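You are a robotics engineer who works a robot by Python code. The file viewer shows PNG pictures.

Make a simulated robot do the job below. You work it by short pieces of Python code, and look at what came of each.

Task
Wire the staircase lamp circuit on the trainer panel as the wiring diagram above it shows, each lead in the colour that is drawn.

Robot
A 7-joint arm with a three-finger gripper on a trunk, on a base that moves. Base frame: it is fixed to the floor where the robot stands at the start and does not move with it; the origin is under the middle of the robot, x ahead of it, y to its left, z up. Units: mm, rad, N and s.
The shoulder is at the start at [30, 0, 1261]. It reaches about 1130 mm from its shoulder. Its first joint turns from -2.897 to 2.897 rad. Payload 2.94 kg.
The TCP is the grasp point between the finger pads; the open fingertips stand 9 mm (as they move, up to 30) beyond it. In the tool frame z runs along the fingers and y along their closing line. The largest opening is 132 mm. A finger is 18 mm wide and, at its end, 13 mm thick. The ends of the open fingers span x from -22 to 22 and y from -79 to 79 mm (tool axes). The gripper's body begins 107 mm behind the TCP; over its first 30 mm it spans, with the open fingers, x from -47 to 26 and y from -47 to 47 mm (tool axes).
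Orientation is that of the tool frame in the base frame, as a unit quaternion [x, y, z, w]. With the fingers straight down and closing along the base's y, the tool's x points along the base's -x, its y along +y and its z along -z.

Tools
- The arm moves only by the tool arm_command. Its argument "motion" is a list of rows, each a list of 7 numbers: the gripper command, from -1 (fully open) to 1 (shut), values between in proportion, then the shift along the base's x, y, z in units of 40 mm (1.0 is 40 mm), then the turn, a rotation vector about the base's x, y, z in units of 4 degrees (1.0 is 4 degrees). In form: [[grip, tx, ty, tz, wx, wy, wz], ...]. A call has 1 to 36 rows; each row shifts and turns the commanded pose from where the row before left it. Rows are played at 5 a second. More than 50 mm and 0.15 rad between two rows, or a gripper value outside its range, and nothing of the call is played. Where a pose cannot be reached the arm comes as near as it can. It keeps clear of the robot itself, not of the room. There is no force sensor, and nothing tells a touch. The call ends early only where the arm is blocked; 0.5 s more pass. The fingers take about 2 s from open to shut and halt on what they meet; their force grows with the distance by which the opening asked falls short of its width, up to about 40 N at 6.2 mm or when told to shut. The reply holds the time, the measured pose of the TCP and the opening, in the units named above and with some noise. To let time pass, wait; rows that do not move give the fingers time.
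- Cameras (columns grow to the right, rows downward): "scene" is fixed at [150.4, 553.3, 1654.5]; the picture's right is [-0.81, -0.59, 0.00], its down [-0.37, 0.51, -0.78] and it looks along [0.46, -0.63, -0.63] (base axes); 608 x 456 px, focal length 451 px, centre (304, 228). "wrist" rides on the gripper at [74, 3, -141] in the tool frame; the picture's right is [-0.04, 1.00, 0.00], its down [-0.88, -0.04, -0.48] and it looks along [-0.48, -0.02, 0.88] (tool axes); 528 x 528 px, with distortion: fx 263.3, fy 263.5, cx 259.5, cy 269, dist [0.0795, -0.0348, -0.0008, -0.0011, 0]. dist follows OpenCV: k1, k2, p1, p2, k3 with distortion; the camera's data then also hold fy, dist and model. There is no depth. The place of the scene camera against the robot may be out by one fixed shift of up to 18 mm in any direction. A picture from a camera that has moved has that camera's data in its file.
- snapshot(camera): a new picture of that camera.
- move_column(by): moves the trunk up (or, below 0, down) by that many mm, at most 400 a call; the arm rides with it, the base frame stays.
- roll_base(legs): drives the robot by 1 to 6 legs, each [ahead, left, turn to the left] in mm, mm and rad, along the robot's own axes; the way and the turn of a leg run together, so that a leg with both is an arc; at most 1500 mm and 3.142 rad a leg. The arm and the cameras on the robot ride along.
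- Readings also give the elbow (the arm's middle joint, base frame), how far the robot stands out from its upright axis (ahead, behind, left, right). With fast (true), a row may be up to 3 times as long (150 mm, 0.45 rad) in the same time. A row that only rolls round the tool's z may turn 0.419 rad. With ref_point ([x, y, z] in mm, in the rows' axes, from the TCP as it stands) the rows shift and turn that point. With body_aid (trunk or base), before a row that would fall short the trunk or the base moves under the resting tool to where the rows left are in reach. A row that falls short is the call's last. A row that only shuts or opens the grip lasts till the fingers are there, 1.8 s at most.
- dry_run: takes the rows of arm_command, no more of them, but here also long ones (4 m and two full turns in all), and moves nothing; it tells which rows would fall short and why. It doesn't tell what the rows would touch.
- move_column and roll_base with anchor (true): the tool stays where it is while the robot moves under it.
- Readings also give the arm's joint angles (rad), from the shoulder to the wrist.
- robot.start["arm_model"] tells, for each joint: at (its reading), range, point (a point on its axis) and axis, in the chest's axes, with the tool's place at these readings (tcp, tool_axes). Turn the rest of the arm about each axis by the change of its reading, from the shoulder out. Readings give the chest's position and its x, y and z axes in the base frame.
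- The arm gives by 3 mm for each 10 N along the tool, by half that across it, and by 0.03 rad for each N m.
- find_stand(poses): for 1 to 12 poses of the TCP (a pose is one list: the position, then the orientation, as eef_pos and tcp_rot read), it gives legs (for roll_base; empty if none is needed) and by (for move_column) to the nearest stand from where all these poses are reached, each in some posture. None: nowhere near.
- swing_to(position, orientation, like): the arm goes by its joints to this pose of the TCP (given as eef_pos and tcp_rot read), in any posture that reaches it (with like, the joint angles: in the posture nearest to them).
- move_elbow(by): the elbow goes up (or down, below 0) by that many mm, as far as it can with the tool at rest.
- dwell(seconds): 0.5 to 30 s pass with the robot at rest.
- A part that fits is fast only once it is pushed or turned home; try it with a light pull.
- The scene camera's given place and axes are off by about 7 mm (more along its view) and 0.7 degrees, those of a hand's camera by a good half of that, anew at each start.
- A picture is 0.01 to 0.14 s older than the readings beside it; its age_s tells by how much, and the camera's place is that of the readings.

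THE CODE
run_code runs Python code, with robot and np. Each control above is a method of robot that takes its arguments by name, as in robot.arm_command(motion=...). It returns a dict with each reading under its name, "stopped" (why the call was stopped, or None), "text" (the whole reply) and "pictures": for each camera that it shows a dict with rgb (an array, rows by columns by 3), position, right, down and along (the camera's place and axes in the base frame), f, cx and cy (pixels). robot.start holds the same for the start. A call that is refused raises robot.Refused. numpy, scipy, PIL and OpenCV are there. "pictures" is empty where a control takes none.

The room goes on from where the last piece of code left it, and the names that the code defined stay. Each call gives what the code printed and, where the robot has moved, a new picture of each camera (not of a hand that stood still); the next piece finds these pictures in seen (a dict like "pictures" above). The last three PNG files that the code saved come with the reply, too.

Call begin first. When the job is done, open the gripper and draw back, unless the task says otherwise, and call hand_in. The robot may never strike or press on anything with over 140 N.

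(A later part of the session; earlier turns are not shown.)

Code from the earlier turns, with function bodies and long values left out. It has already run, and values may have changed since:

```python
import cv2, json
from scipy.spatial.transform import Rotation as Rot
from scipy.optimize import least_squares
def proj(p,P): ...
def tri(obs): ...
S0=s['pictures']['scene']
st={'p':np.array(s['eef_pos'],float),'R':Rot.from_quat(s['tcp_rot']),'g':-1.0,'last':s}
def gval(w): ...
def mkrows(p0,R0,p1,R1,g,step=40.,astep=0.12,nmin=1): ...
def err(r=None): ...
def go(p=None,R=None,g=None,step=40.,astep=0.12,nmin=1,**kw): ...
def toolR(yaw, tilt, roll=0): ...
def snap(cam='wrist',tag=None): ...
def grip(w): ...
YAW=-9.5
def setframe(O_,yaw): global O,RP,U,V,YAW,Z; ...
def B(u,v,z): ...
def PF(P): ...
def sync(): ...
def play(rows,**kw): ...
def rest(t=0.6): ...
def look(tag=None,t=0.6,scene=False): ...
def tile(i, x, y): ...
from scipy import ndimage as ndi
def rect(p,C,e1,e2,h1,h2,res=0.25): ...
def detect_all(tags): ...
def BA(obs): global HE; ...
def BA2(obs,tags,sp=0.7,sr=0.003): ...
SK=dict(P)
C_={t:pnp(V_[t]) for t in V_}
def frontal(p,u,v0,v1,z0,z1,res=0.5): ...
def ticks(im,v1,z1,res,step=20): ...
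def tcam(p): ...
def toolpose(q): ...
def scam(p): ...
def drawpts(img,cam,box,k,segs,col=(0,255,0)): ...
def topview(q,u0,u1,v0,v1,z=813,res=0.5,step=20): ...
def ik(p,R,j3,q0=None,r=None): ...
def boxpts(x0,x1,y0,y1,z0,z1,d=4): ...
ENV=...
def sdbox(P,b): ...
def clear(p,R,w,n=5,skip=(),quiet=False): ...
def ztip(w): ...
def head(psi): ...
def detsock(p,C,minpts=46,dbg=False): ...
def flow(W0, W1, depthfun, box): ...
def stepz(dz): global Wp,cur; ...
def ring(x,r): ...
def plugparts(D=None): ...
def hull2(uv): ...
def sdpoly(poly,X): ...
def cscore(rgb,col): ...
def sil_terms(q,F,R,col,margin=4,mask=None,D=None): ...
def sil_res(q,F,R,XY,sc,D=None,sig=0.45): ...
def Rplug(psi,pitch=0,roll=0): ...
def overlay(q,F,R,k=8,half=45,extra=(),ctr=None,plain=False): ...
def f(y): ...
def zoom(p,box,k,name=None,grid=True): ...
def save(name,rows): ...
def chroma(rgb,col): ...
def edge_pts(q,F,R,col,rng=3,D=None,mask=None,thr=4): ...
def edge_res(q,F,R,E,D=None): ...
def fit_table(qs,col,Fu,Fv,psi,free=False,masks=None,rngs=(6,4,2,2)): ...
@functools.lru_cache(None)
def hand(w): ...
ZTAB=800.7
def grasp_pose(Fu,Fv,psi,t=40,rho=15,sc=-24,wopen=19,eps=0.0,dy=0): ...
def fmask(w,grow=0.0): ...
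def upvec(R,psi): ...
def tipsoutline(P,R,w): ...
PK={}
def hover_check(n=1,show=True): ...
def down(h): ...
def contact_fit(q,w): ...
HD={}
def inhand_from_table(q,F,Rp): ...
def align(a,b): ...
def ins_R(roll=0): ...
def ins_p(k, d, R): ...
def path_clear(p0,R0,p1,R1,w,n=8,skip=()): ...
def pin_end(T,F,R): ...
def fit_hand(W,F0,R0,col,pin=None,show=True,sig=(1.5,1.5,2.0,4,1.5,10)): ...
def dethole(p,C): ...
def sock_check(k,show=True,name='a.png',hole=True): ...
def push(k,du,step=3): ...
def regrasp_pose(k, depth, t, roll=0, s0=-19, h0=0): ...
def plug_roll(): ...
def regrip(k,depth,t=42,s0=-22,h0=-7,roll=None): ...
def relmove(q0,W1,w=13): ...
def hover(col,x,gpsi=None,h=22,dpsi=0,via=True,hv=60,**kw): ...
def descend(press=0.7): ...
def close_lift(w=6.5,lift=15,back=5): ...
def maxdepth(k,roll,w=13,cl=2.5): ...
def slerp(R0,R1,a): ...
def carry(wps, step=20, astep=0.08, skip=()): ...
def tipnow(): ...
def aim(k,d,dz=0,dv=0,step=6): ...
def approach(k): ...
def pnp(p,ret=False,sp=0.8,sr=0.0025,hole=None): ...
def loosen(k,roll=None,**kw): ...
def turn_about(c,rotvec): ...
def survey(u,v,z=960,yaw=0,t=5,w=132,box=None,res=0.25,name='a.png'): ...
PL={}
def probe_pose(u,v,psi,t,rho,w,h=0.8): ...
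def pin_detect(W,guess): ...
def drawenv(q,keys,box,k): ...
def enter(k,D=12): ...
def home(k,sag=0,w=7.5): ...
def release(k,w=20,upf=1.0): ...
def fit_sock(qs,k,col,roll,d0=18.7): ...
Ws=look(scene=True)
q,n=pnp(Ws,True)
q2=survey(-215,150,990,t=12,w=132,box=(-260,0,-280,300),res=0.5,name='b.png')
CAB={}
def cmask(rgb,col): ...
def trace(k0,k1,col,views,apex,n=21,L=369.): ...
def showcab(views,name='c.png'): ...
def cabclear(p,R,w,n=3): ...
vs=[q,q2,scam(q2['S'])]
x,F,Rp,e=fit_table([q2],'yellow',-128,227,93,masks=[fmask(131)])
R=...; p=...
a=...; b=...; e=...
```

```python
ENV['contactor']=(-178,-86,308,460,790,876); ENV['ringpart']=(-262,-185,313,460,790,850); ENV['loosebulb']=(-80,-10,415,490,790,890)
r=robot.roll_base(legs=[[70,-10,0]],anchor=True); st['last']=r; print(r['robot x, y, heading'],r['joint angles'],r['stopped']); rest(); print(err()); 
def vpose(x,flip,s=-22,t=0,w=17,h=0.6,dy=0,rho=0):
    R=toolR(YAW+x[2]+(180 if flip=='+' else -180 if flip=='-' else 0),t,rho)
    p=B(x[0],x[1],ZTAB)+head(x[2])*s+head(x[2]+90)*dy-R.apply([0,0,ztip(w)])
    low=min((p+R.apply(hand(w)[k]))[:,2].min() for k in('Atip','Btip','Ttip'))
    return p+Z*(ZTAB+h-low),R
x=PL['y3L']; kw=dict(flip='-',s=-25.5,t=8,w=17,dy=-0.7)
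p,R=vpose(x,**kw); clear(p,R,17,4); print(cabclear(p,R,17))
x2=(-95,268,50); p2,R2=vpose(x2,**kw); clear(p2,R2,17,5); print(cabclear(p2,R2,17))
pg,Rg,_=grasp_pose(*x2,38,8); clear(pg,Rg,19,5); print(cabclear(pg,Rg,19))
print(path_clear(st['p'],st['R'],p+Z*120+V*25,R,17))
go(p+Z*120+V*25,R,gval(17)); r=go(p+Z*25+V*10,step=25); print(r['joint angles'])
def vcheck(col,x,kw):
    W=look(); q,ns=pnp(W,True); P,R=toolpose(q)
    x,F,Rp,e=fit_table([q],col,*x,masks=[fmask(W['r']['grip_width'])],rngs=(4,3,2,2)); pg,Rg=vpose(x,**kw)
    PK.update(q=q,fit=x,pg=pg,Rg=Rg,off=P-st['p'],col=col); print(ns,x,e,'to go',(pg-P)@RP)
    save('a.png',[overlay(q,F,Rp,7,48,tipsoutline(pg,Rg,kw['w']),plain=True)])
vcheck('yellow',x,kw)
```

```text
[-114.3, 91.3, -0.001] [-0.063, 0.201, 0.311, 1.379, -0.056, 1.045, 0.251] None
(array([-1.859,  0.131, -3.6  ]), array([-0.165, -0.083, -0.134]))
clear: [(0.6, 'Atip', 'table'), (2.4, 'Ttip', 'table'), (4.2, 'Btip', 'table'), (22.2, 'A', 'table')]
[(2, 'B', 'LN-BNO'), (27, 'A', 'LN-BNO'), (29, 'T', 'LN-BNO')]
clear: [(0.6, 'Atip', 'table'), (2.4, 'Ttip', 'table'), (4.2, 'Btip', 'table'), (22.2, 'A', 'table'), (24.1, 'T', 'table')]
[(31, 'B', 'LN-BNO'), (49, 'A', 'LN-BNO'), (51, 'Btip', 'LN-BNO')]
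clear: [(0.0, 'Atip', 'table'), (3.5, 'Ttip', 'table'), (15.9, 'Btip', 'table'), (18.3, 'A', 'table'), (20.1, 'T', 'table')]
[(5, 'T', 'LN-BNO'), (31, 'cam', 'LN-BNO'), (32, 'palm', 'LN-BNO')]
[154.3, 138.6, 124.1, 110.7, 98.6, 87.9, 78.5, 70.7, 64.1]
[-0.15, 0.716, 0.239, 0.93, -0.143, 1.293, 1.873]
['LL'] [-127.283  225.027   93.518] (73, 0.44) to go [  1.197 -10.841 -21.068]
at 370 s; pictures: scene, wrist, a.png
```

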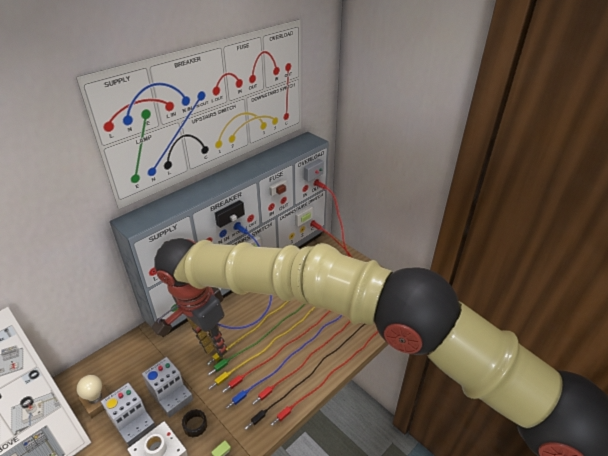

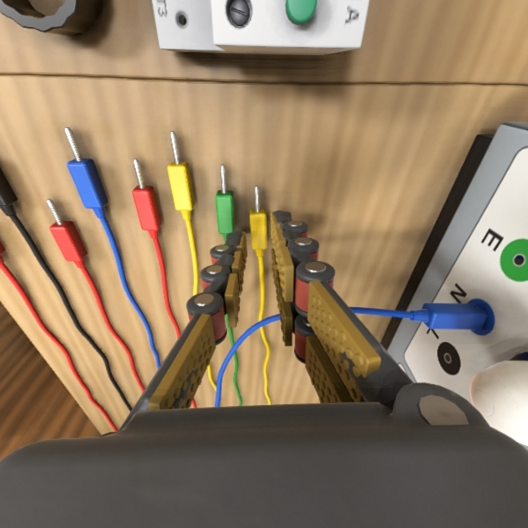

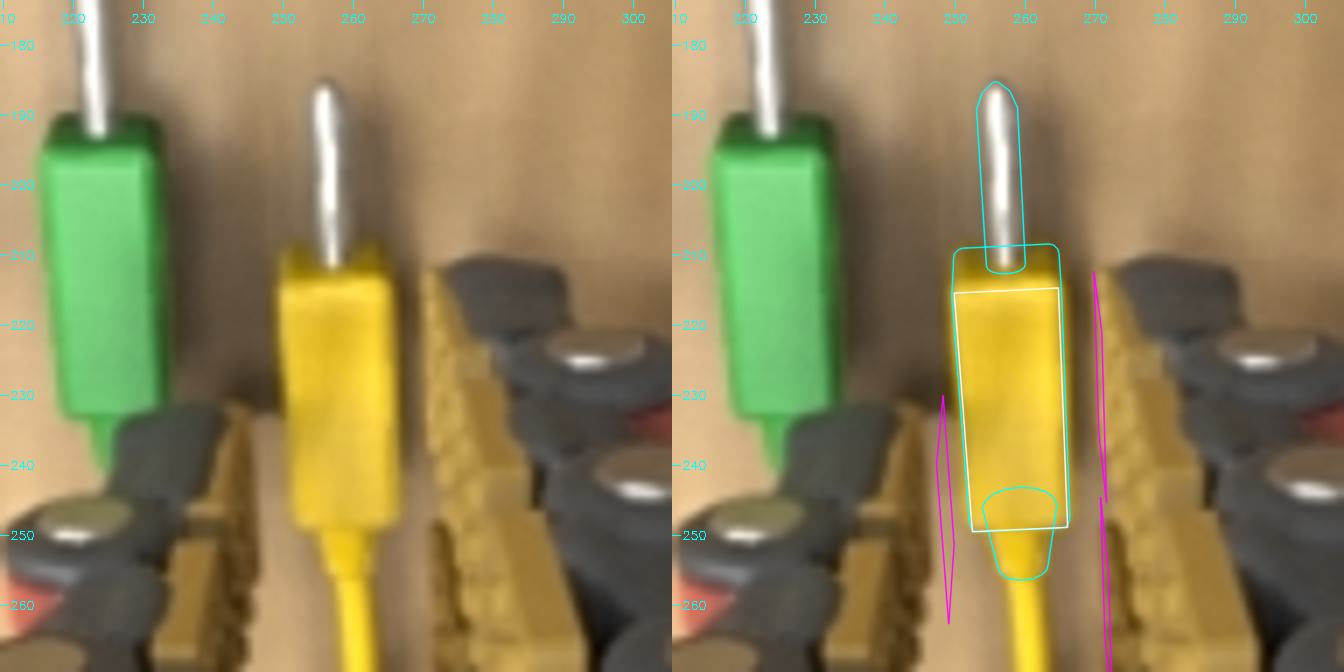

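```python
for x2 in((-70,275,42),(-75,280,40),(-70,280,35),(-80,280,45),(-65,275,30)):
    pg,Rg,_=grasp_pose(*x2,38,8); p2,R2=vpose(x2,**kw); print(x2,cabclear(pg,Rg,19,2),round(clear(pg,Rg,19,quiet=True,skip=('table',)),1),end=' '); clear(p2,R2,17,2,skip=('table',))
go(PK['pg']-PK['off']+Z*12,step=8); vcheck('yellow',PK['fit'],kw)
go(PK['pg']-PK['off'],step=5); vcheck('yellow',PK['fit'],kw)
```

```text
(-70, 275, 42) [(7, 'T', 'LN-BNO'), (32, 'palm', 'LN-BNO')] 18.1 clear: [(6.1, 'wrist', 'panel'), (16.7, 'T', 'contactor')]
(-75, 280, 40) [(15, 'T', 'LN-BNO'), (30, 'palm', 'LN-BNO')] 12.3 clear: [(10.9, 'wrist', 'panel'), (11.3, 'T', 'contactor')]
(-70, 280, 35) [(18, 'T', 'LN-BNO'), (30, 'palm', 'LN-BNO')] 12.7 clear: [(5.8, 'wrist', 'panel'), (9.6, 'T', 'contactor')]
(-80, 280, 45) [(12, 'T', 'LN-BNO'), (31, 'palm', 'LN-BNO')] 13.4 clear: [(13.1, 'T', 'contactor'), (17.5, 'wrist', 'panel')]
(-65, 275, 30) [(18, 'T', 'LN-BNO'), (30, 'palm', 'LN-BNO')] 19.1 clear: [(-0.7, 'wrist', 'panel'), (5.0, 'cam', 'panel')]
['LL'] [-127.724  225.469   93.685] (79, 0.35) to go [  0.616   0.109 -11.956]
['LL'] [-127.558  225.096   93.835] (84, 0.38) to go [ 0.625 -0.001  0.157]
at 373 s; pictures: scene, wrist, a.png
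```

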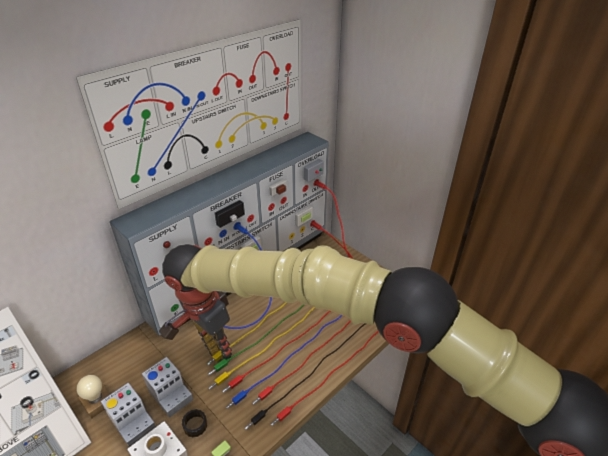

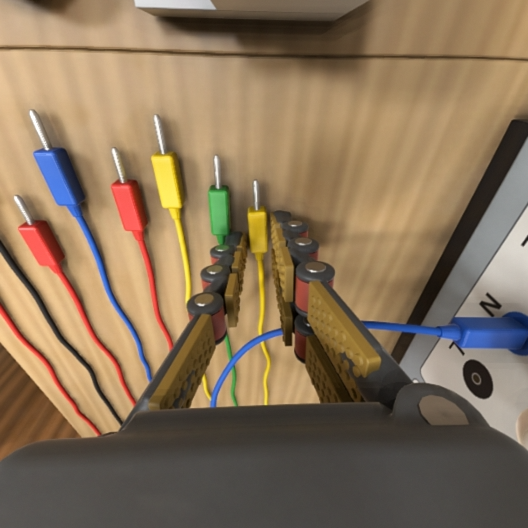

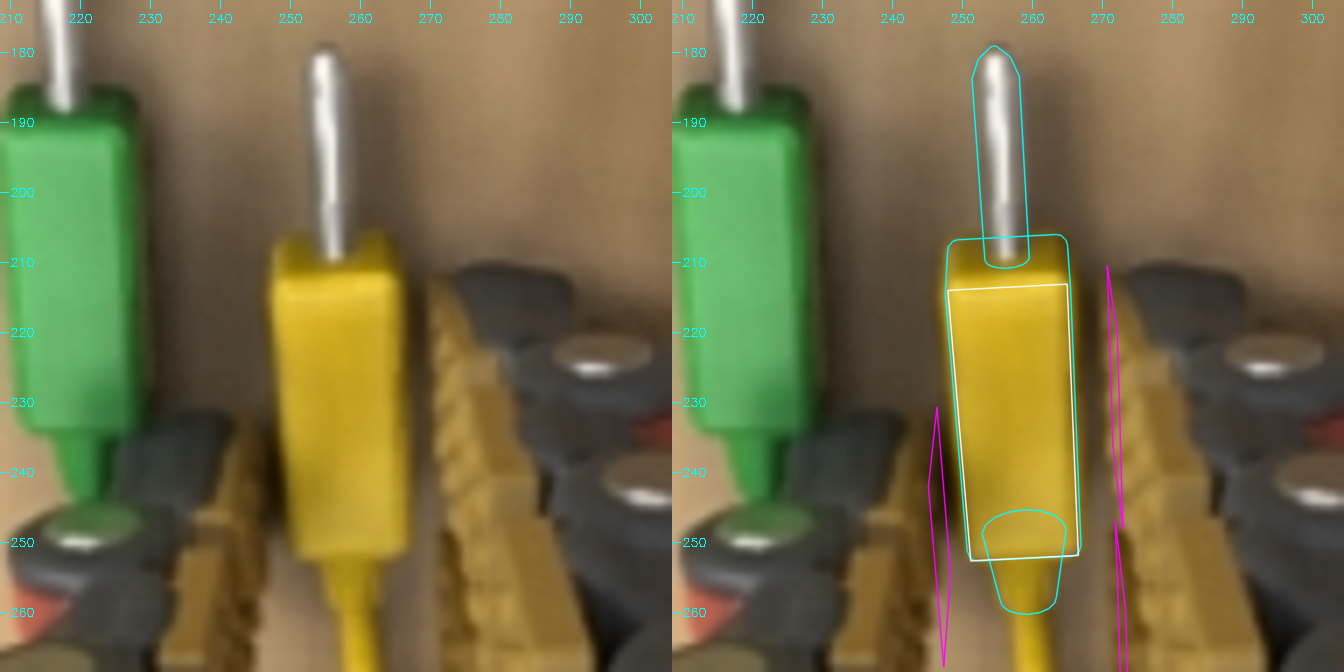

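```python
off=PK['off'].copy(); grip(8); print(st['last']['grip_width'])
wp=[(-122,240,92),(-100,270,75),(-78,279,37)]
p0,R0=st['p'],st['R']; rows=mkrows(p0,R0,p0+Z*2.5,R0,st['g']); p0=p0+Z*2.5
for x2 in wp:
    p2,R2=vpose(x2,**kw); c=path_clear(p0+off,R0,p2+Z*2.5,R2,17,5,skip=('table',)); print(c); assert min(c)>6
    rows+=mkrows(p0,R0,p2+Z*2.5-off,R2,st['g'],10,0.07); p0,R0=p2+Z*2.5-off,R2
play(rows); go(st['p']-Z*2.5); rest(1.0); grip(24); W=look(); q=pnp(W)
x,F,Rp,e=fit_table([q],'yellow',*wp[-1],masks=[fmask(24)]); print(x,e); PL['y3L']=x
go(st['p']+Z*45-U*8,step=20); W=look(); q=pnp(W); x,F,Rp,e=fit_table([q],'yellow',*x,masks=[fmask(24)]); print(x,e); PL['y3L']=x
save('a.png',[overlay(q,F,Rp,7,48,plain=True)])
pg,Rg,_=grasp_pose(*x,38,8); print(cabclear(pg,Rg,19,2)); clear(pg,Rg,19,3,skip=('table',))
```

```text
12.1
[40.7, 39.9, 39.3, 38.8, 38.5, 38.3]
[38.3, 37.3, 36.7, 36.6, 36.9, 33.9]
[33.9, 30.3, 25.0, 20.1, 16.0, 11.7]
[-82.253 281.499  55.751] (83, 0.35)
[-80.752 282.159  56.035] (73, 0.44)
[(6, 'T', 'LN-BNO'), (7, 'cam', 'LN-BNO')]
clear: [(14.0, 'Btip', 'contactor'), (24.7, 'B', 'contactor'), (29.7, 'Atip', 'contactor')]
at 383 s; pictures: scene, wrist, a.png
```

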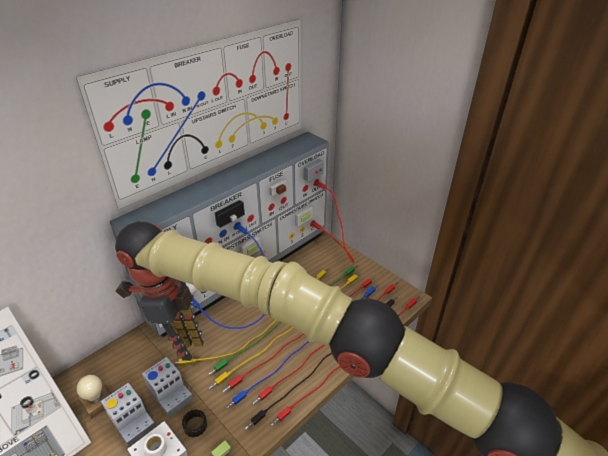

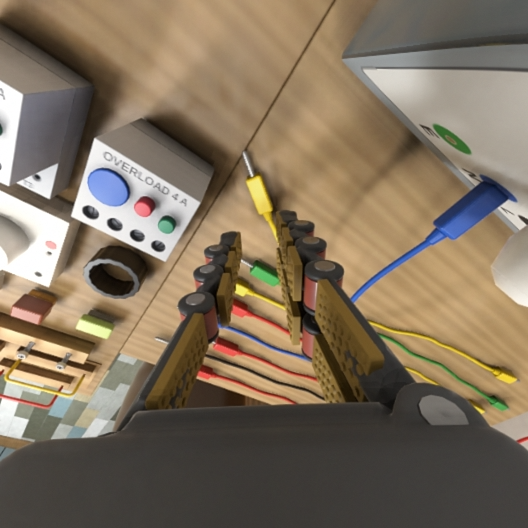

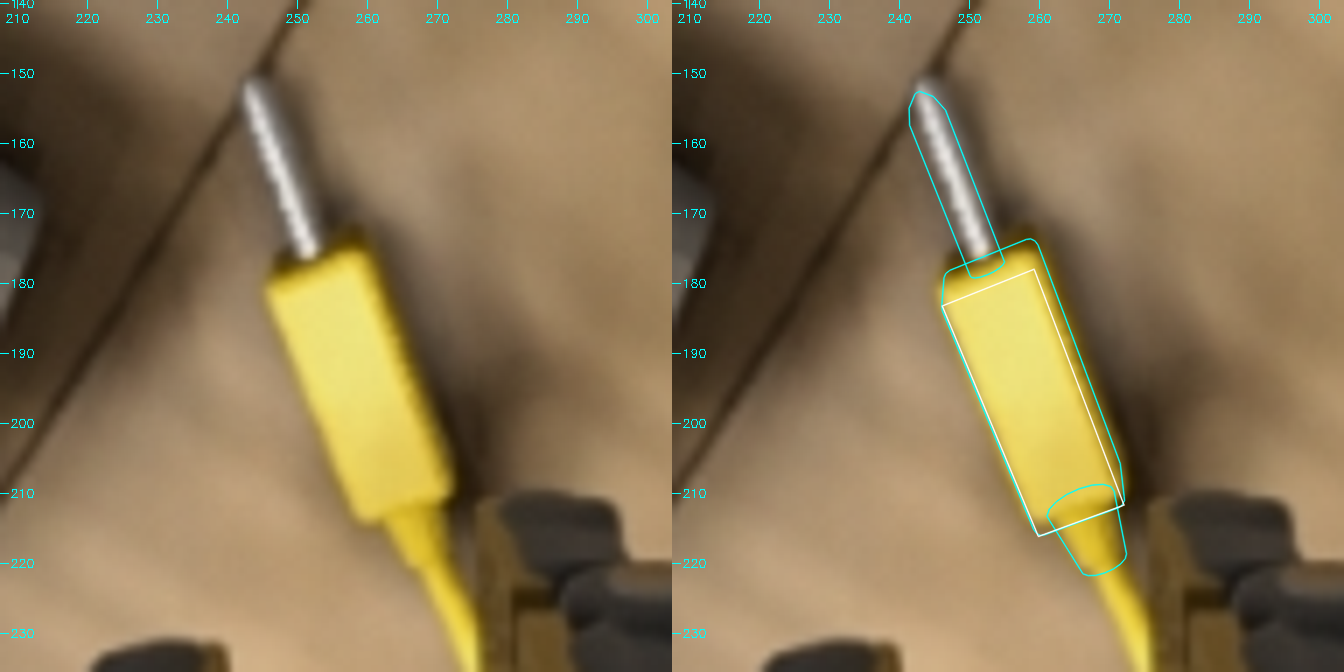

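```python
x=PL['y3L']
for gp in(47,50):
    Fg=PF(B(x[0],x[1],0)+(head(x[2])-head(gp))*-24); pg,Rg,_=grasp_pose(Fg[0],Fg[1],gp,38,6); print(cabclear(pg,Rg,19,2),cabclear(pg+Z*60,Rg,19,2))
def via(wps,w=None,lim=8):
    w=st['last']['grip_width'] if w is None else w
    p0,R0=st['p'],st['R'];rows=[];cs=[]
    for tcp,R in wps:
        p=B(*tcp); cs.append(min(path_clear(p0,R0,p,R,round(w),6))); rows+=mkrows(p0,R0,p,R,gval(w),35,0.12); p0,R0=p,R
    print('via',cs); assert min(cs)>lim
    return play(rows)
via([((-170,265,950),toolR(YAW-130,8)),((-190,255,960),toolR(YAW-40,15)),((-150,255,940),toolR(YAW+40,30))],19)
hover('yellow',tuple(x),gpsi=48,t=38,rho=6,sc=-24.5,wopen=19,h=16)
descend()
```

```text
[(12, 'T', 'LN-BNO'), (33, 'cam', 'LN-BNO')] [(40, 'T', 'LN-BNO'), (47, 'Ttip', 'LN-BNO')]
[(11, 'T', 'LN-BNO'), (25, 'cam', 'LN-BNO')] [(40, 'T', 'LN-BNO'), (47, 'Ttip', 'LN-BNO')]
via [13.4, 52.2, 48.0]
clear: [(13.9, 'Btip', 'contactor'), (22.7, 'B', 'contactor'), (28.0, 'Atip', 'contactor'), (36.8, 'A', 'contactor'), (43.3, 'Ttip', 'contactor')]
path [np.float64(15.039351999390647), 48.0, 44.0, 40.3, 36.6, 33.0, 29.5, 26.2, 22.9, 19.8, 19.8, 15.0, 15.0, 15.0]
[0.016, 0.431, 0.503, 1.211, 0.817, 0.668, -1.222] 19.1
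sockets ['LE'] fit [-83.525 286.327  66.097] (27, 0.71) to go (fwd,left,up) [  1.883   0.079 -11.16 ] rot [ 0.155 -0.126  0.292] off [-0.59   0.976 -4.821] depth 4.3
sockets ['LE'] fit [-83.125 285.675  55.912] (46, 0.26) to go (fwd,left,up) [-0.088  2.498 -8.481] rot [-0.015  0.19  -0.162] off [-2.051  0.802 -4.604] depth 4.3
sockets ['LE'] fit [-83.442 285.018  55.308] (58, 0.27) to go (fwd,left,up) [ 0.197  0.837 -0.37 ] rot [ 0.035  0.107 -0.328] off [-2.059 -0.504 -3.867] depth 4.3
low was 0.3 fit [-83.715 284.643  55.263] (60, 0.27) sc -24.3 thumb corner above axis 2.0
w 19.1
at 397 s; pictures: scene, wrist, a.png
```

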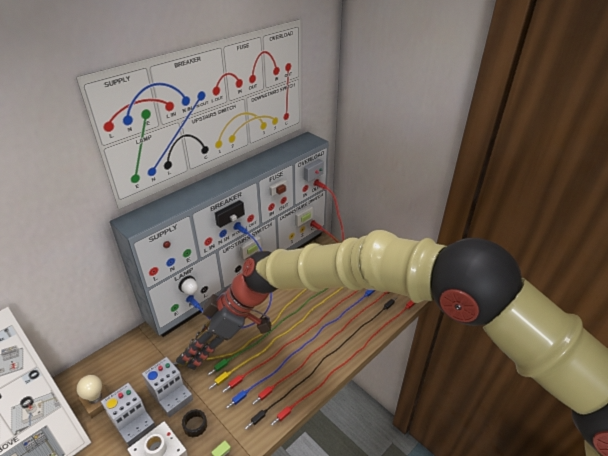

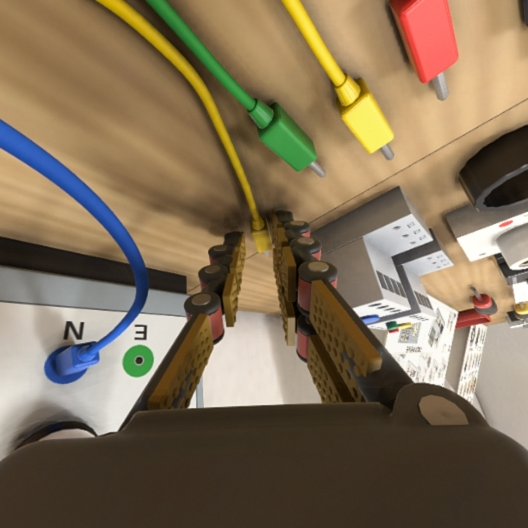

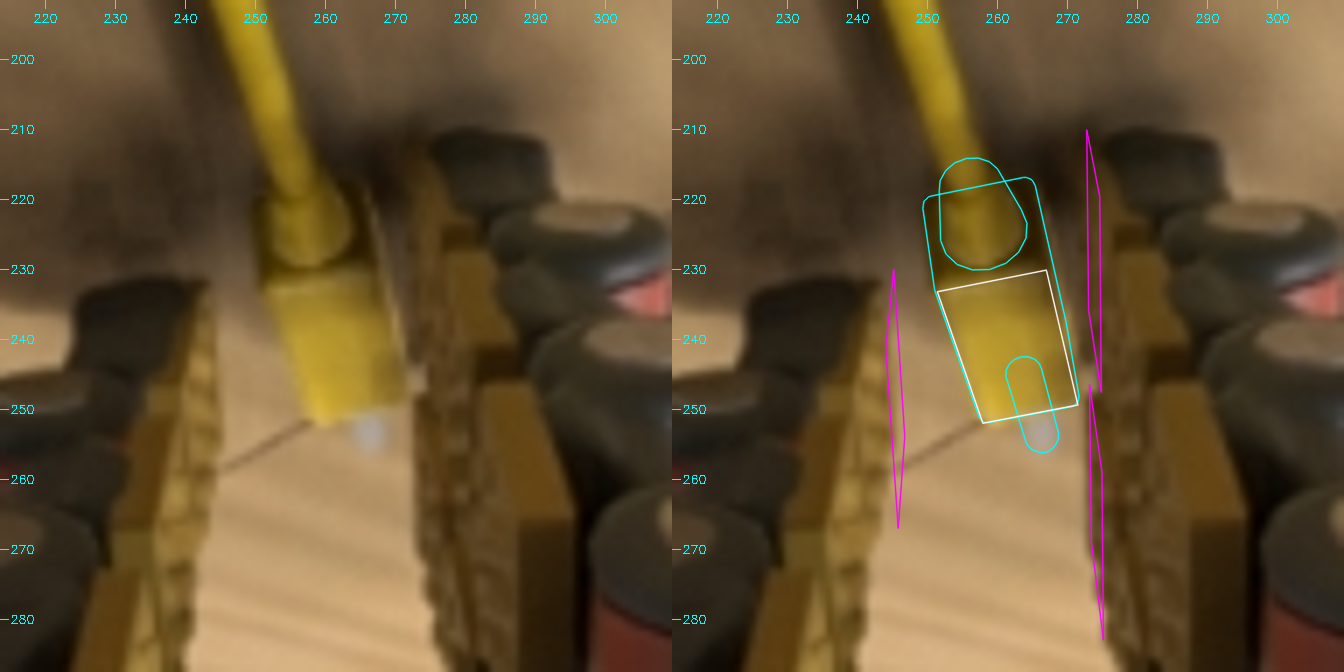

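```python
close_lift(lift=15,back=0)
def resync():
    q=pnp(look()); P,R=toolpose(q); print('resync',(P-st['p'])@RP); st['p']=P
resync()
for ro in(-15,0,10,20,30,45,60,75):
    R=ins_R(ro); print(ro,maxdepth('U1',ro),cabclear(ins_p('U1',12,R),R,13,2),cabclear(ins_p('U1',-60,R),R,13,1))
```

```text
w 12.4 12.4
pin seen at [263.908 256.355] 0.48
in hand: change [ 0.068  0.464 -0.004  6.114 -0.728 -2.207] 45 0.37 tip [-23.346   4.078  54.382] end px [263.935 256.344] tilt 38.7 yaw 6.2
resync [-1.848  0.269 -3.688]
-15 13.1 [(9, 'palm', 'LN-BNO'), (14, 'A', 'LN-BNO')] [(1, 'B', 'LN-BNO')]
0 9.7 [(2, 'A', 'LN-BNO'), (2, 'B', 'LN-BNO')] [(9, 'B', 'LN-BNO')]
10 7.5 [(2, 'A', 'LN-BNO'), (4, 'B', 'LN-BNO')] [(22, 'B', 'LN-BNO')]
20 6.1 [(18, 'A', 'LN-BNO'), (23, 'B', 'LN-BNO')] [(32, 'A', 'LN-BNO')]
30 5.2 [(33, 'A', 'LN-BNO'), (37, 'palm', 'LN-BNO')] [(40, 'A', 'LN-BNO')]
45 5.5 [(26, 'palm', 'DC-OO'), (39, 'wrist', 'DC-OO')] [(44, 'palm', 'DC-OO')]
60 8.4 [(2, 'wrist', 'DC-OO'), (8, 'palm', 'DC-OO')] [(13, 'box', 'DC-OO')]
75 14.0 [(2, 'wrist', 'DC-OO'), (11, 'palm', 'DC-OO')] [(1, 'box', 'DC-OO')]
at 401 s; pictures: scene, wrist, b.png
```

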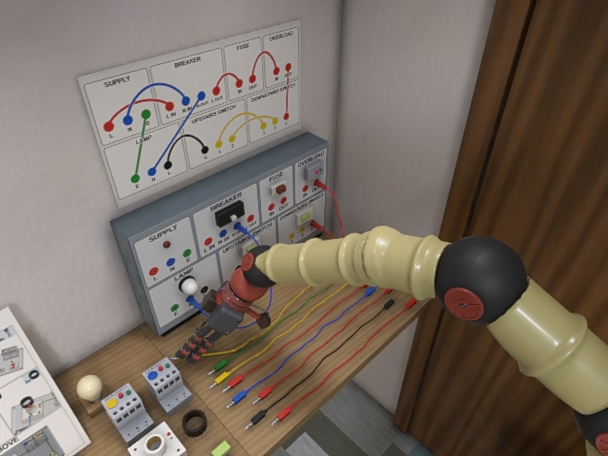

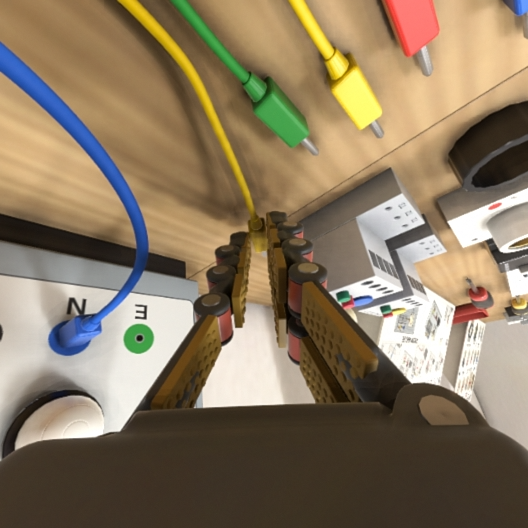

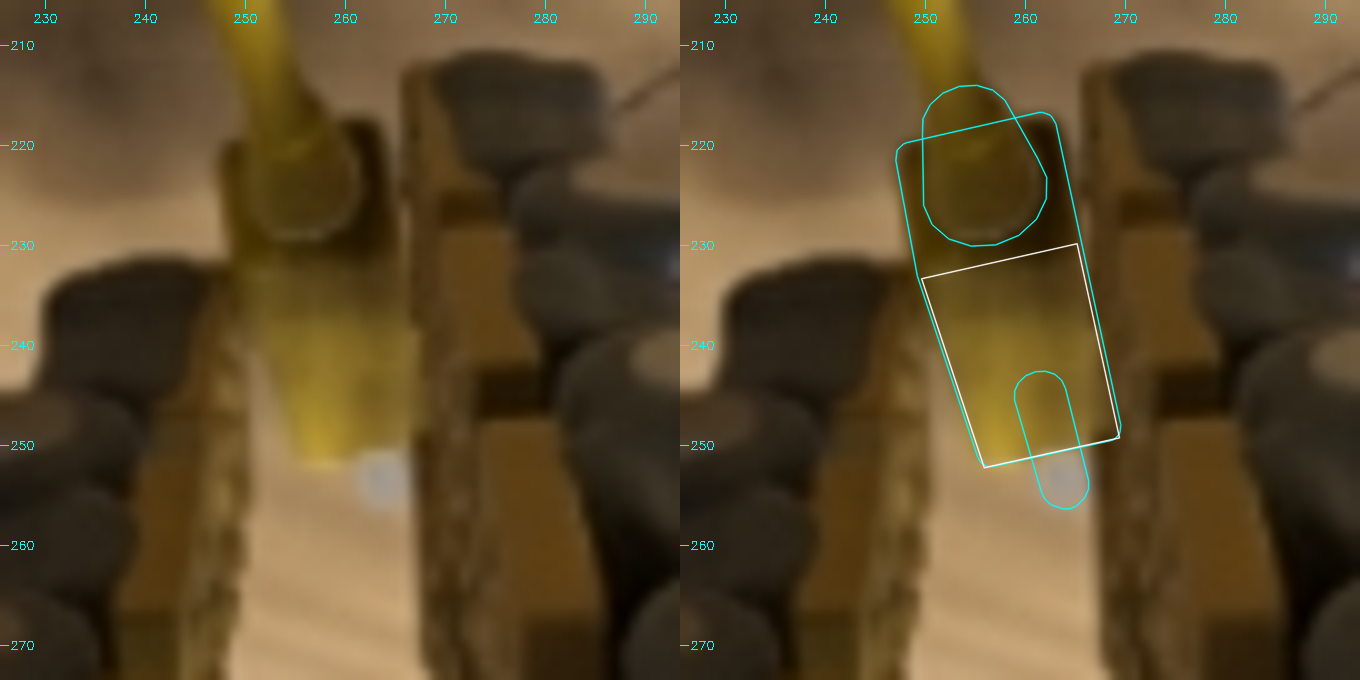

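```python
go(st['p']-Z*15,step=8); grip(19); go(st['p']+Z*14,step=8)
W=look(); q=pnp(W); x,F,Rp,e=fit_table([q],'yellow',*PK['fit'],masks=[fmask(19)]); print(x,e)
for rho in(8,10,12):
    pg,Rg,dep=grasp_pose(x[0],x[1],x[2]-1,38,rho); print(dep,cabclear(pg,Rg,19,2))
hover('yellow',tuple(x),dpsi=-1,t=38,rho=10,sc=-24,wopen=19,h=14,via=False)
descend()
```

```text
[-81.634 285.367  55.121] (61, 0.22)
4.868721788049437 [(9, 'T', 'LN-BNO'), (15, 'cam', 'LN-BNO')]
5.411332208487916 [(7, 'T', 'LN-BNO'), (12, 'cam', 'LN-BNO')]
5.961164474199137 [(4, 'T', 'LN-BNO'), (10, 'cam', 'LN-BNO')]
clear: [(10.9, 'Btip', 'contactor'), (21.7, 'B', 'contactor'), (25.9, 'Atip', 'contactor'), (32.4, 'palm', 'bulb'), (36.7, 'A', 'contactor')]
path [np.float64(12.3615183058796)]
[0.045, 0.511, 0.468, 1.121, 0.824, 0.84, -1.274] 19.3
sockets ['LE'] fit [-82.567 285.052  55.926] (61, 0.24) to go (fwd,left,up) [  0.065   0.045 -14.163] rot [ 0.028 -0.112  0.851] off [-0.469 -0.594  0.153] depth 5.4
sockets ['LE'] fit [-82.321 284.829  56.072] (59, 0.32) to go (fwd,left,up) [-0.949 -0.397 -7.812] rot [ 0.151 -0.167  0.191] off [0.051 0.169 0.037] depth 5.4
sockets ['LE'] fit [-82.759 284.437  55.764] (59, 0.29) to go (fwd,left,up) [ 0.157  0.109 -0.237] rot [ 0.174 -0.069 -0.052] off [-0.678 -0.827  1.033] depth 5.4
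low was 0.2 fit [-82.962 284.124  55.84 ] (60, 0.3) sc -23.9 thumb corner above axis 0.9
w 19.3
at 408 s; pictures: scene, wrist, a.png
```

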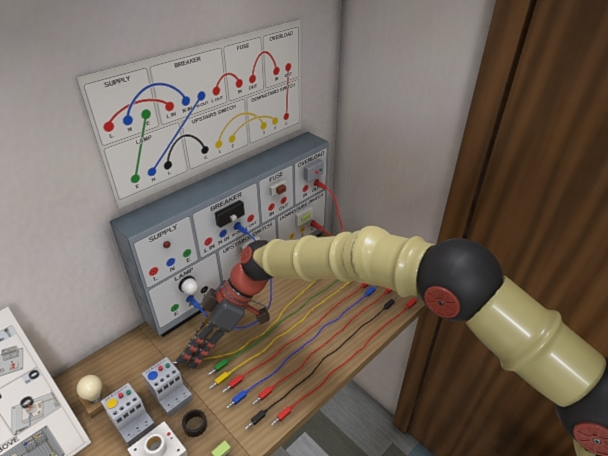

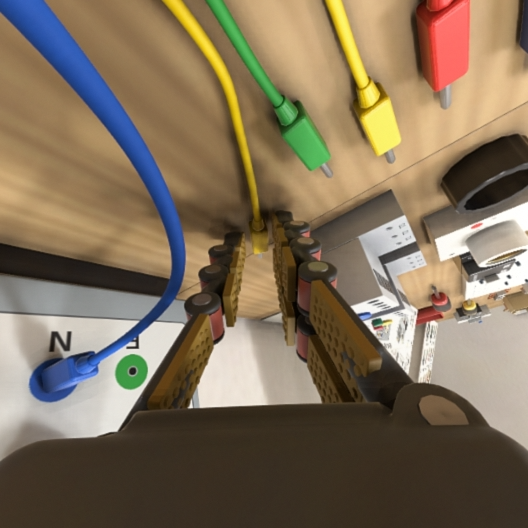

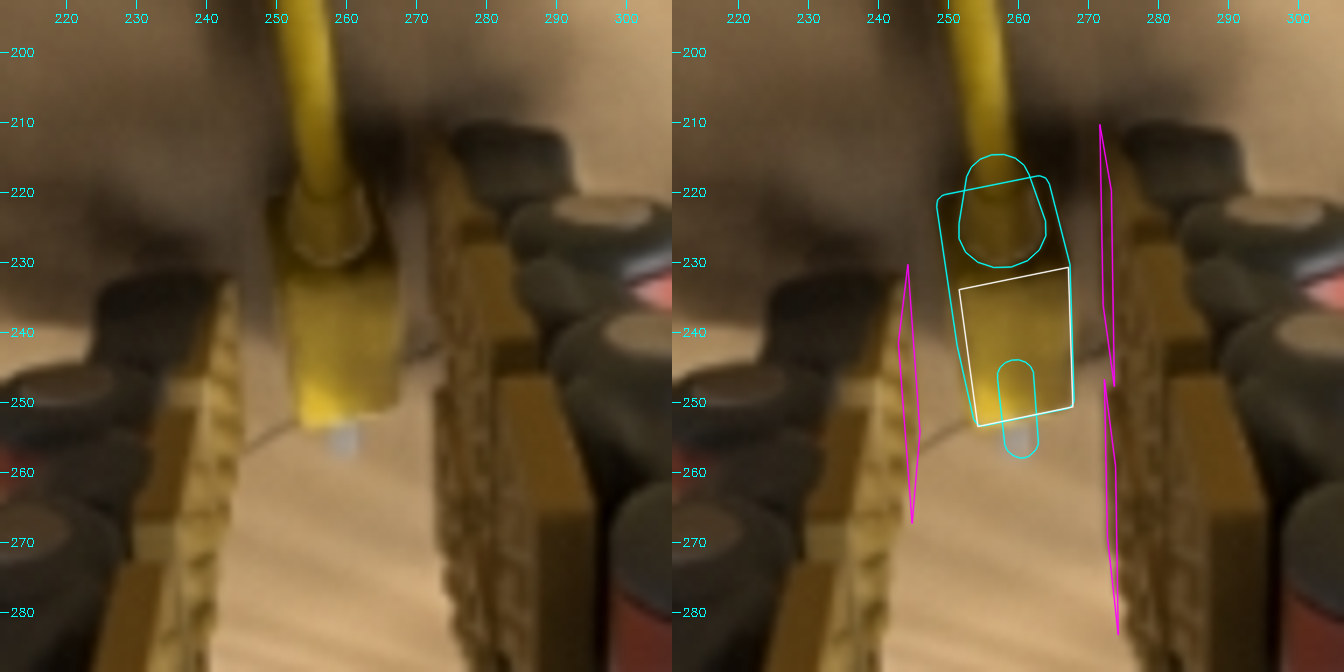

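```python
close_lift(lift=15,back=0)
for ro in(-15,-8,0,10,20):
    R=ins_R(ro); print(ro,maxdepth('U1',ro),cabclear(ins_p('U1',12,R),R,13,2),cabclear(ins_p('U1',-60,R),R,13,1))
def plugR(psi,roll=0): return Rot.from_euler('z',psi,degrees=True)*ins_R(roll)
def check_route(wps):
    p0,R0=st['p'],st['R']
    for tip,R in wps:
        p=B(*tip)-R.apply(HD['tip'])
        cc=min(cabclear(p0+(p-p0)*a,slerp(R0,R,a),13,1)[0] for a in np.linspace(0,1,5)); print(tip,min(path_clear(p0,R0,p,R,13,5)),cc); p0,R0=p,R
c=PF(SK['U1']); print(tipnow())
wps=[((-95,280,840),plugR(40,5)),((-135,240,845),plugR(25,0)),((-168,180,850),plugR(12,0)),((-180,110,858),plugR(5,5)),((-180,30,872),plugR(0,20)),((-140,0,876),plugR(0,25)),((-40,5,876),plugR(0,25))]
check_route(wps)
```

```text
w 12.9 12.9
pin seen at [259.105 257.843] 0.24
in hand: change [ 0.234 -0.703 -0.16   1.187  0.227  2.611] 46 0.54 tip [-24.076  -0.039  53.407] end px [259.253 257.834] tilt 38.4 yaw 1.1
-15 14.4 [(8, 'A', 'LN-BNO'), (8, 'palm', 'LN-BNO')] [(1, 'B', 'LN-BNO')]
-8 13.1 [(1, 'A', 'LN-BNO'), (5, 'B', 'LN-BNO')] [(3, 'B', 'LN-BNO')]
0 11.7 [(1, 'A', 'LN-BNO'), (2, 'B', 'LN-BNO')] [(11, 'B', 'LN-BNO')]
10 9.3 [(8, 'A', 'LN-BNO'), (9, 'B', 'LN-BNO')] [(24, 'B', 'LN-BNO')]
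20 7.5 [(24, 'A', 'LN-BNO'), (27, 'B', 'LN-BNO')] [(34, 'A', 'LN-BNO')]
[-71.011 300.216 821.085]
(-95, 280, 840) 13.6 (16, 'cam', 'LN-BNO')
(-135, 240, 845) 25.6 (40, 'T', 'LN-BNO')
(-168, 180, 850) 36.6 (43, 'Ttip', 'LN-BNO')
(-180, 110, 858) 41.6 (39, 'Btip', 'LN-BNO')
(-180, 30, 872) 50.3 (39, 'Btip', 'LN-BNO')
(-140, 0, 876) 65.3 (55, 'Btip', 'LN-BNO')
(-40, 5, 876) 42.5 (44, 'A', 'LN-BNO')
at 412 s; pictures: scene, wrist, b.png
```

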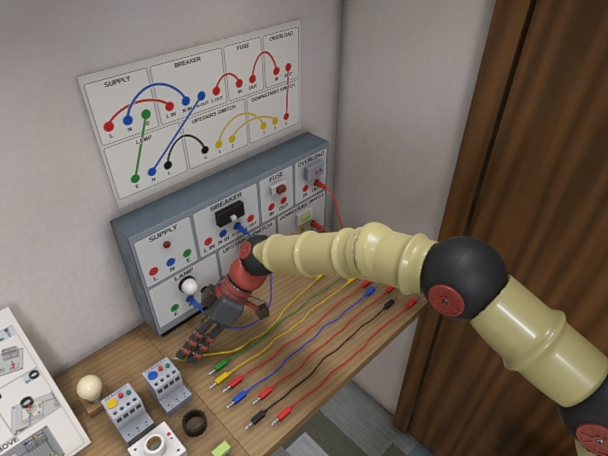

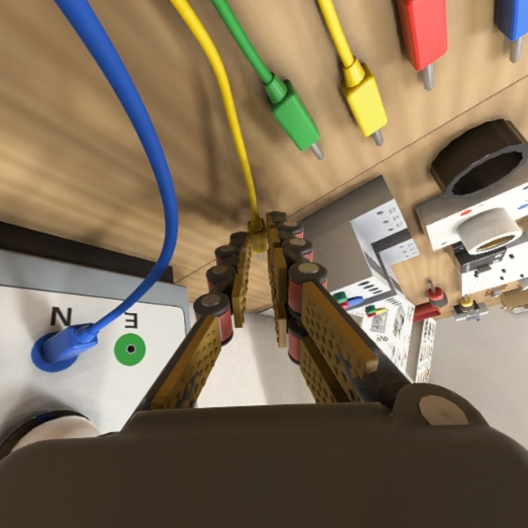

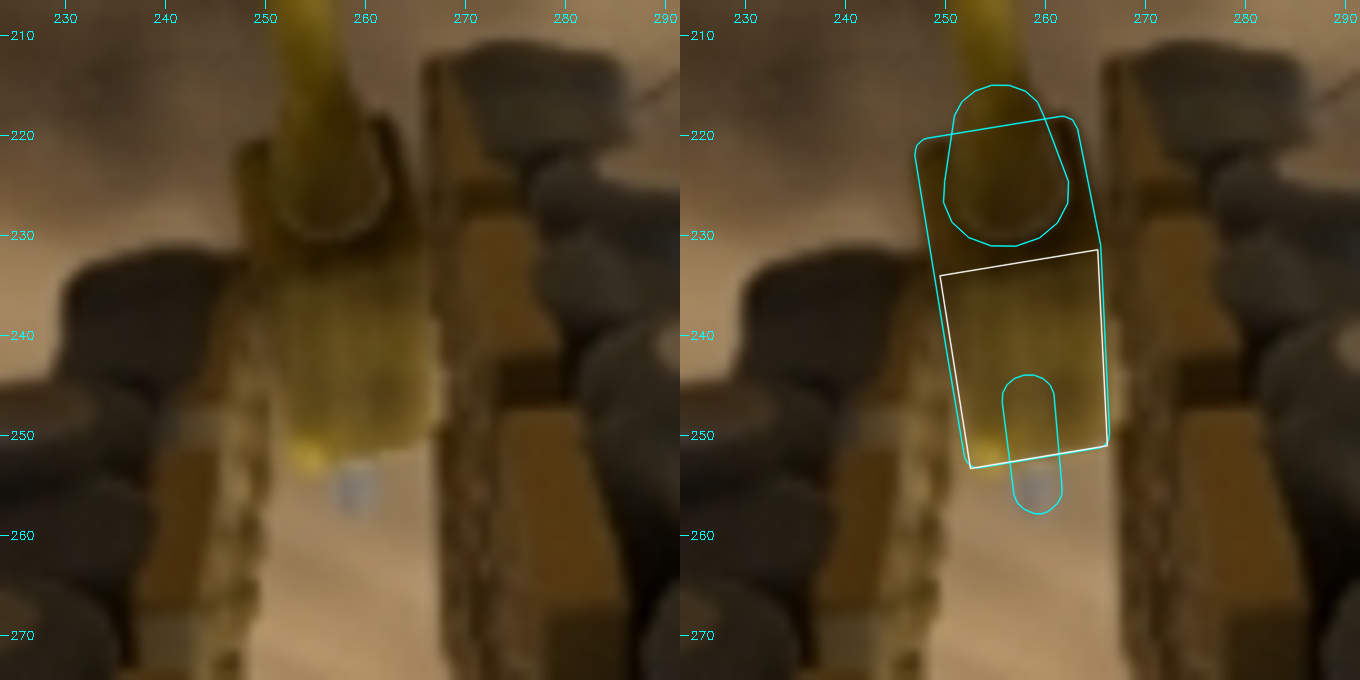

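```python
wps=[((-80,290,850),plugR(48,8)),((-125,235,860),plugR(28,8)),((-160,180,862),plugR(15,10)),((-172,110,865),plugR(8,15)),((-168,30,874),plugR(0,22))]
check_route(wps); carry(wps,step=15); Sa=snap('scene')
wps=[((-130,0,876),plugR(0,25)),((-34,8,876),plugR(0,20))]; carry(wps,step=15)
HD['k']='U1'; W=sock_check('U1'); save('c.png',[[zoom(Sa,(150,150,450,440),3),zoom(snap('scene'),(150,150,450,440),3)]])
```

```text
(-80, 290, 850) 13.6 (16, 'cam', 'LN-BNO')
(-125, 235, 860) 19.9 (32, 'T', 'LN-BNO')
(-160, 180, 862) 52.7 (32, 'Ttip', 'LN-BNO')
(-172, 110, 865) 55.0 (32, 'Btip', 'LN-BNO')
(-168, 30, 874) 58.8 (30, 'Btip', 'LN-BNO')
path [13.6, 19.9, 52.7, 55.0, 58.8]
[0.312, -0.126, 0.724, 1.679, 1.107, 0.421, -0.93] 12.9
path [66.7, 37.3]
[0.305, 0.232, 0.543, 1.372, 0.841, 0.475, -0.658] 12.9
BLI,LE,D1,D2,U1 | tip-socket [-32.45  -4.53   0.13] axis [-0.1 -0.3] tip off [ 1.5 -0.8 -0.1] w 12.9
at 421 s; pictures: scene, wrist, a.png, c.png
```

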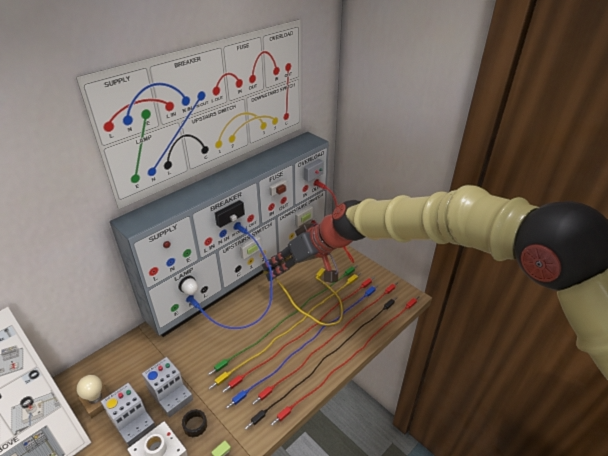

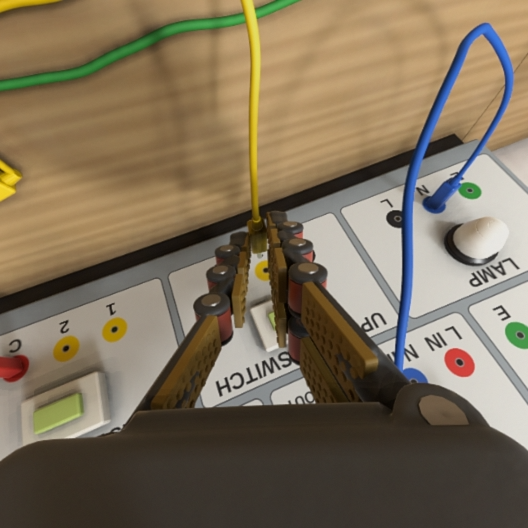

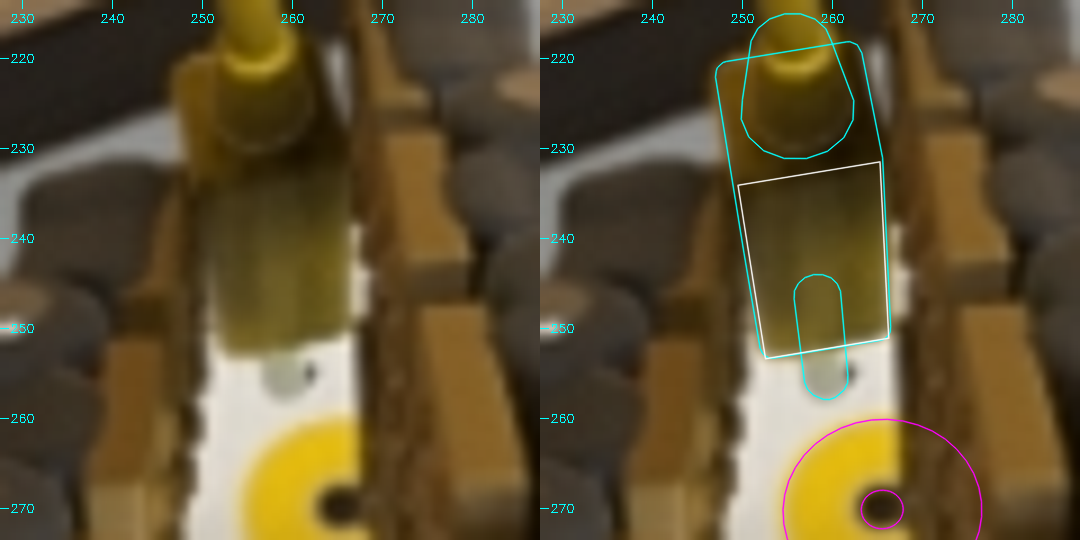

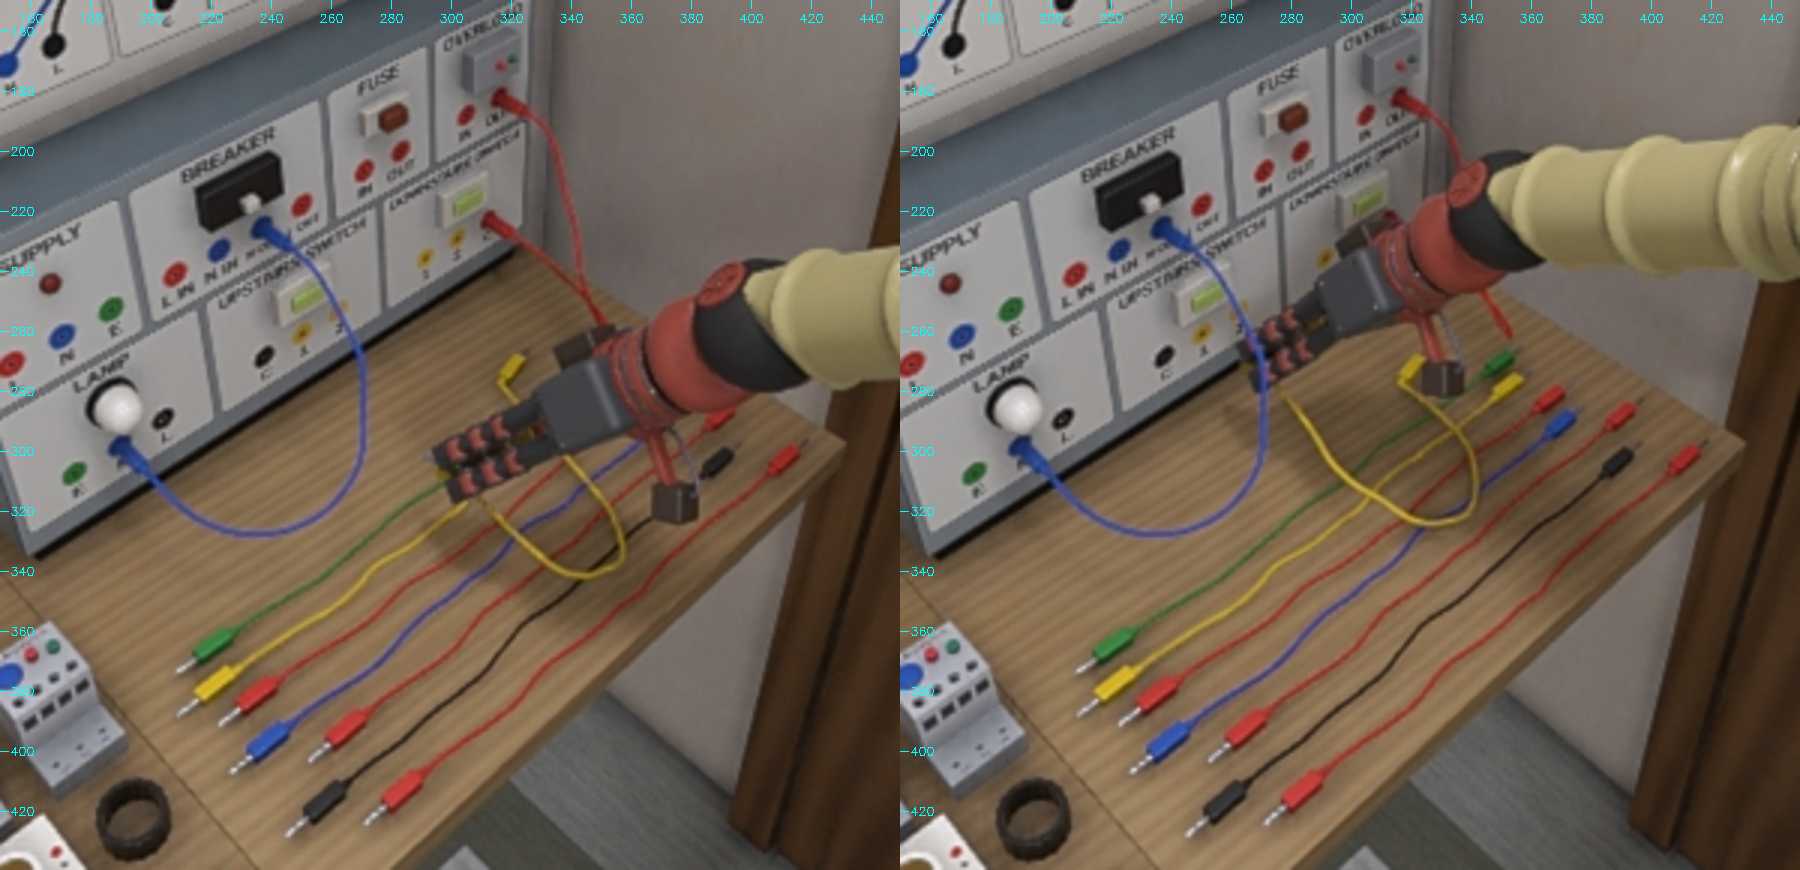

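```python
c=PF(SK['U1']); carry([((-24,c[1],c[2]),ins_R(-4))],step=10,astep=0.05); sock_check('U1',show=False); approach('U1')
print(maxdepth('U1',-4))
```

```text
path [32.5]
[0.138, 0.298, 0.396, 1.449, -0.262, 0.332, 0.241] 12.6
LL,D1,D2,U1 | tip-socket [-22.34  -1.35   0.57] axis [-0.1 -0. ] tip off [ 1.7 -1.4  0.6] w 12.6
LL,D1,D2,U1 | tip-socket [-12.53   1.56  -1.  ] axis [-0.1  0. ] tip off [ 2.1  0.2 -0.4] w 12.6
LL,D1,D2,U1 | tip-socket [-8.33 -0.59 -0.14] axis [-0.1 -0. ] tip off [ 1.8 -0.4 -0.6] w 12.6
LL,D1,D2,U1 | tip-socket [-7.36 -0.22 -0.04] axis [-0.1  0.1] tip off [ 1.9 -0.6 -0.6] w 12.6
LL,D1,D2 | tip-socket [-3.19  0.36 -0.11] axis [-0.1  0.1] tip off [ 1.7 -0.2 -0.7] w 12.6
12.4
at 429 s; pictures: scene, wrist, a.png
```

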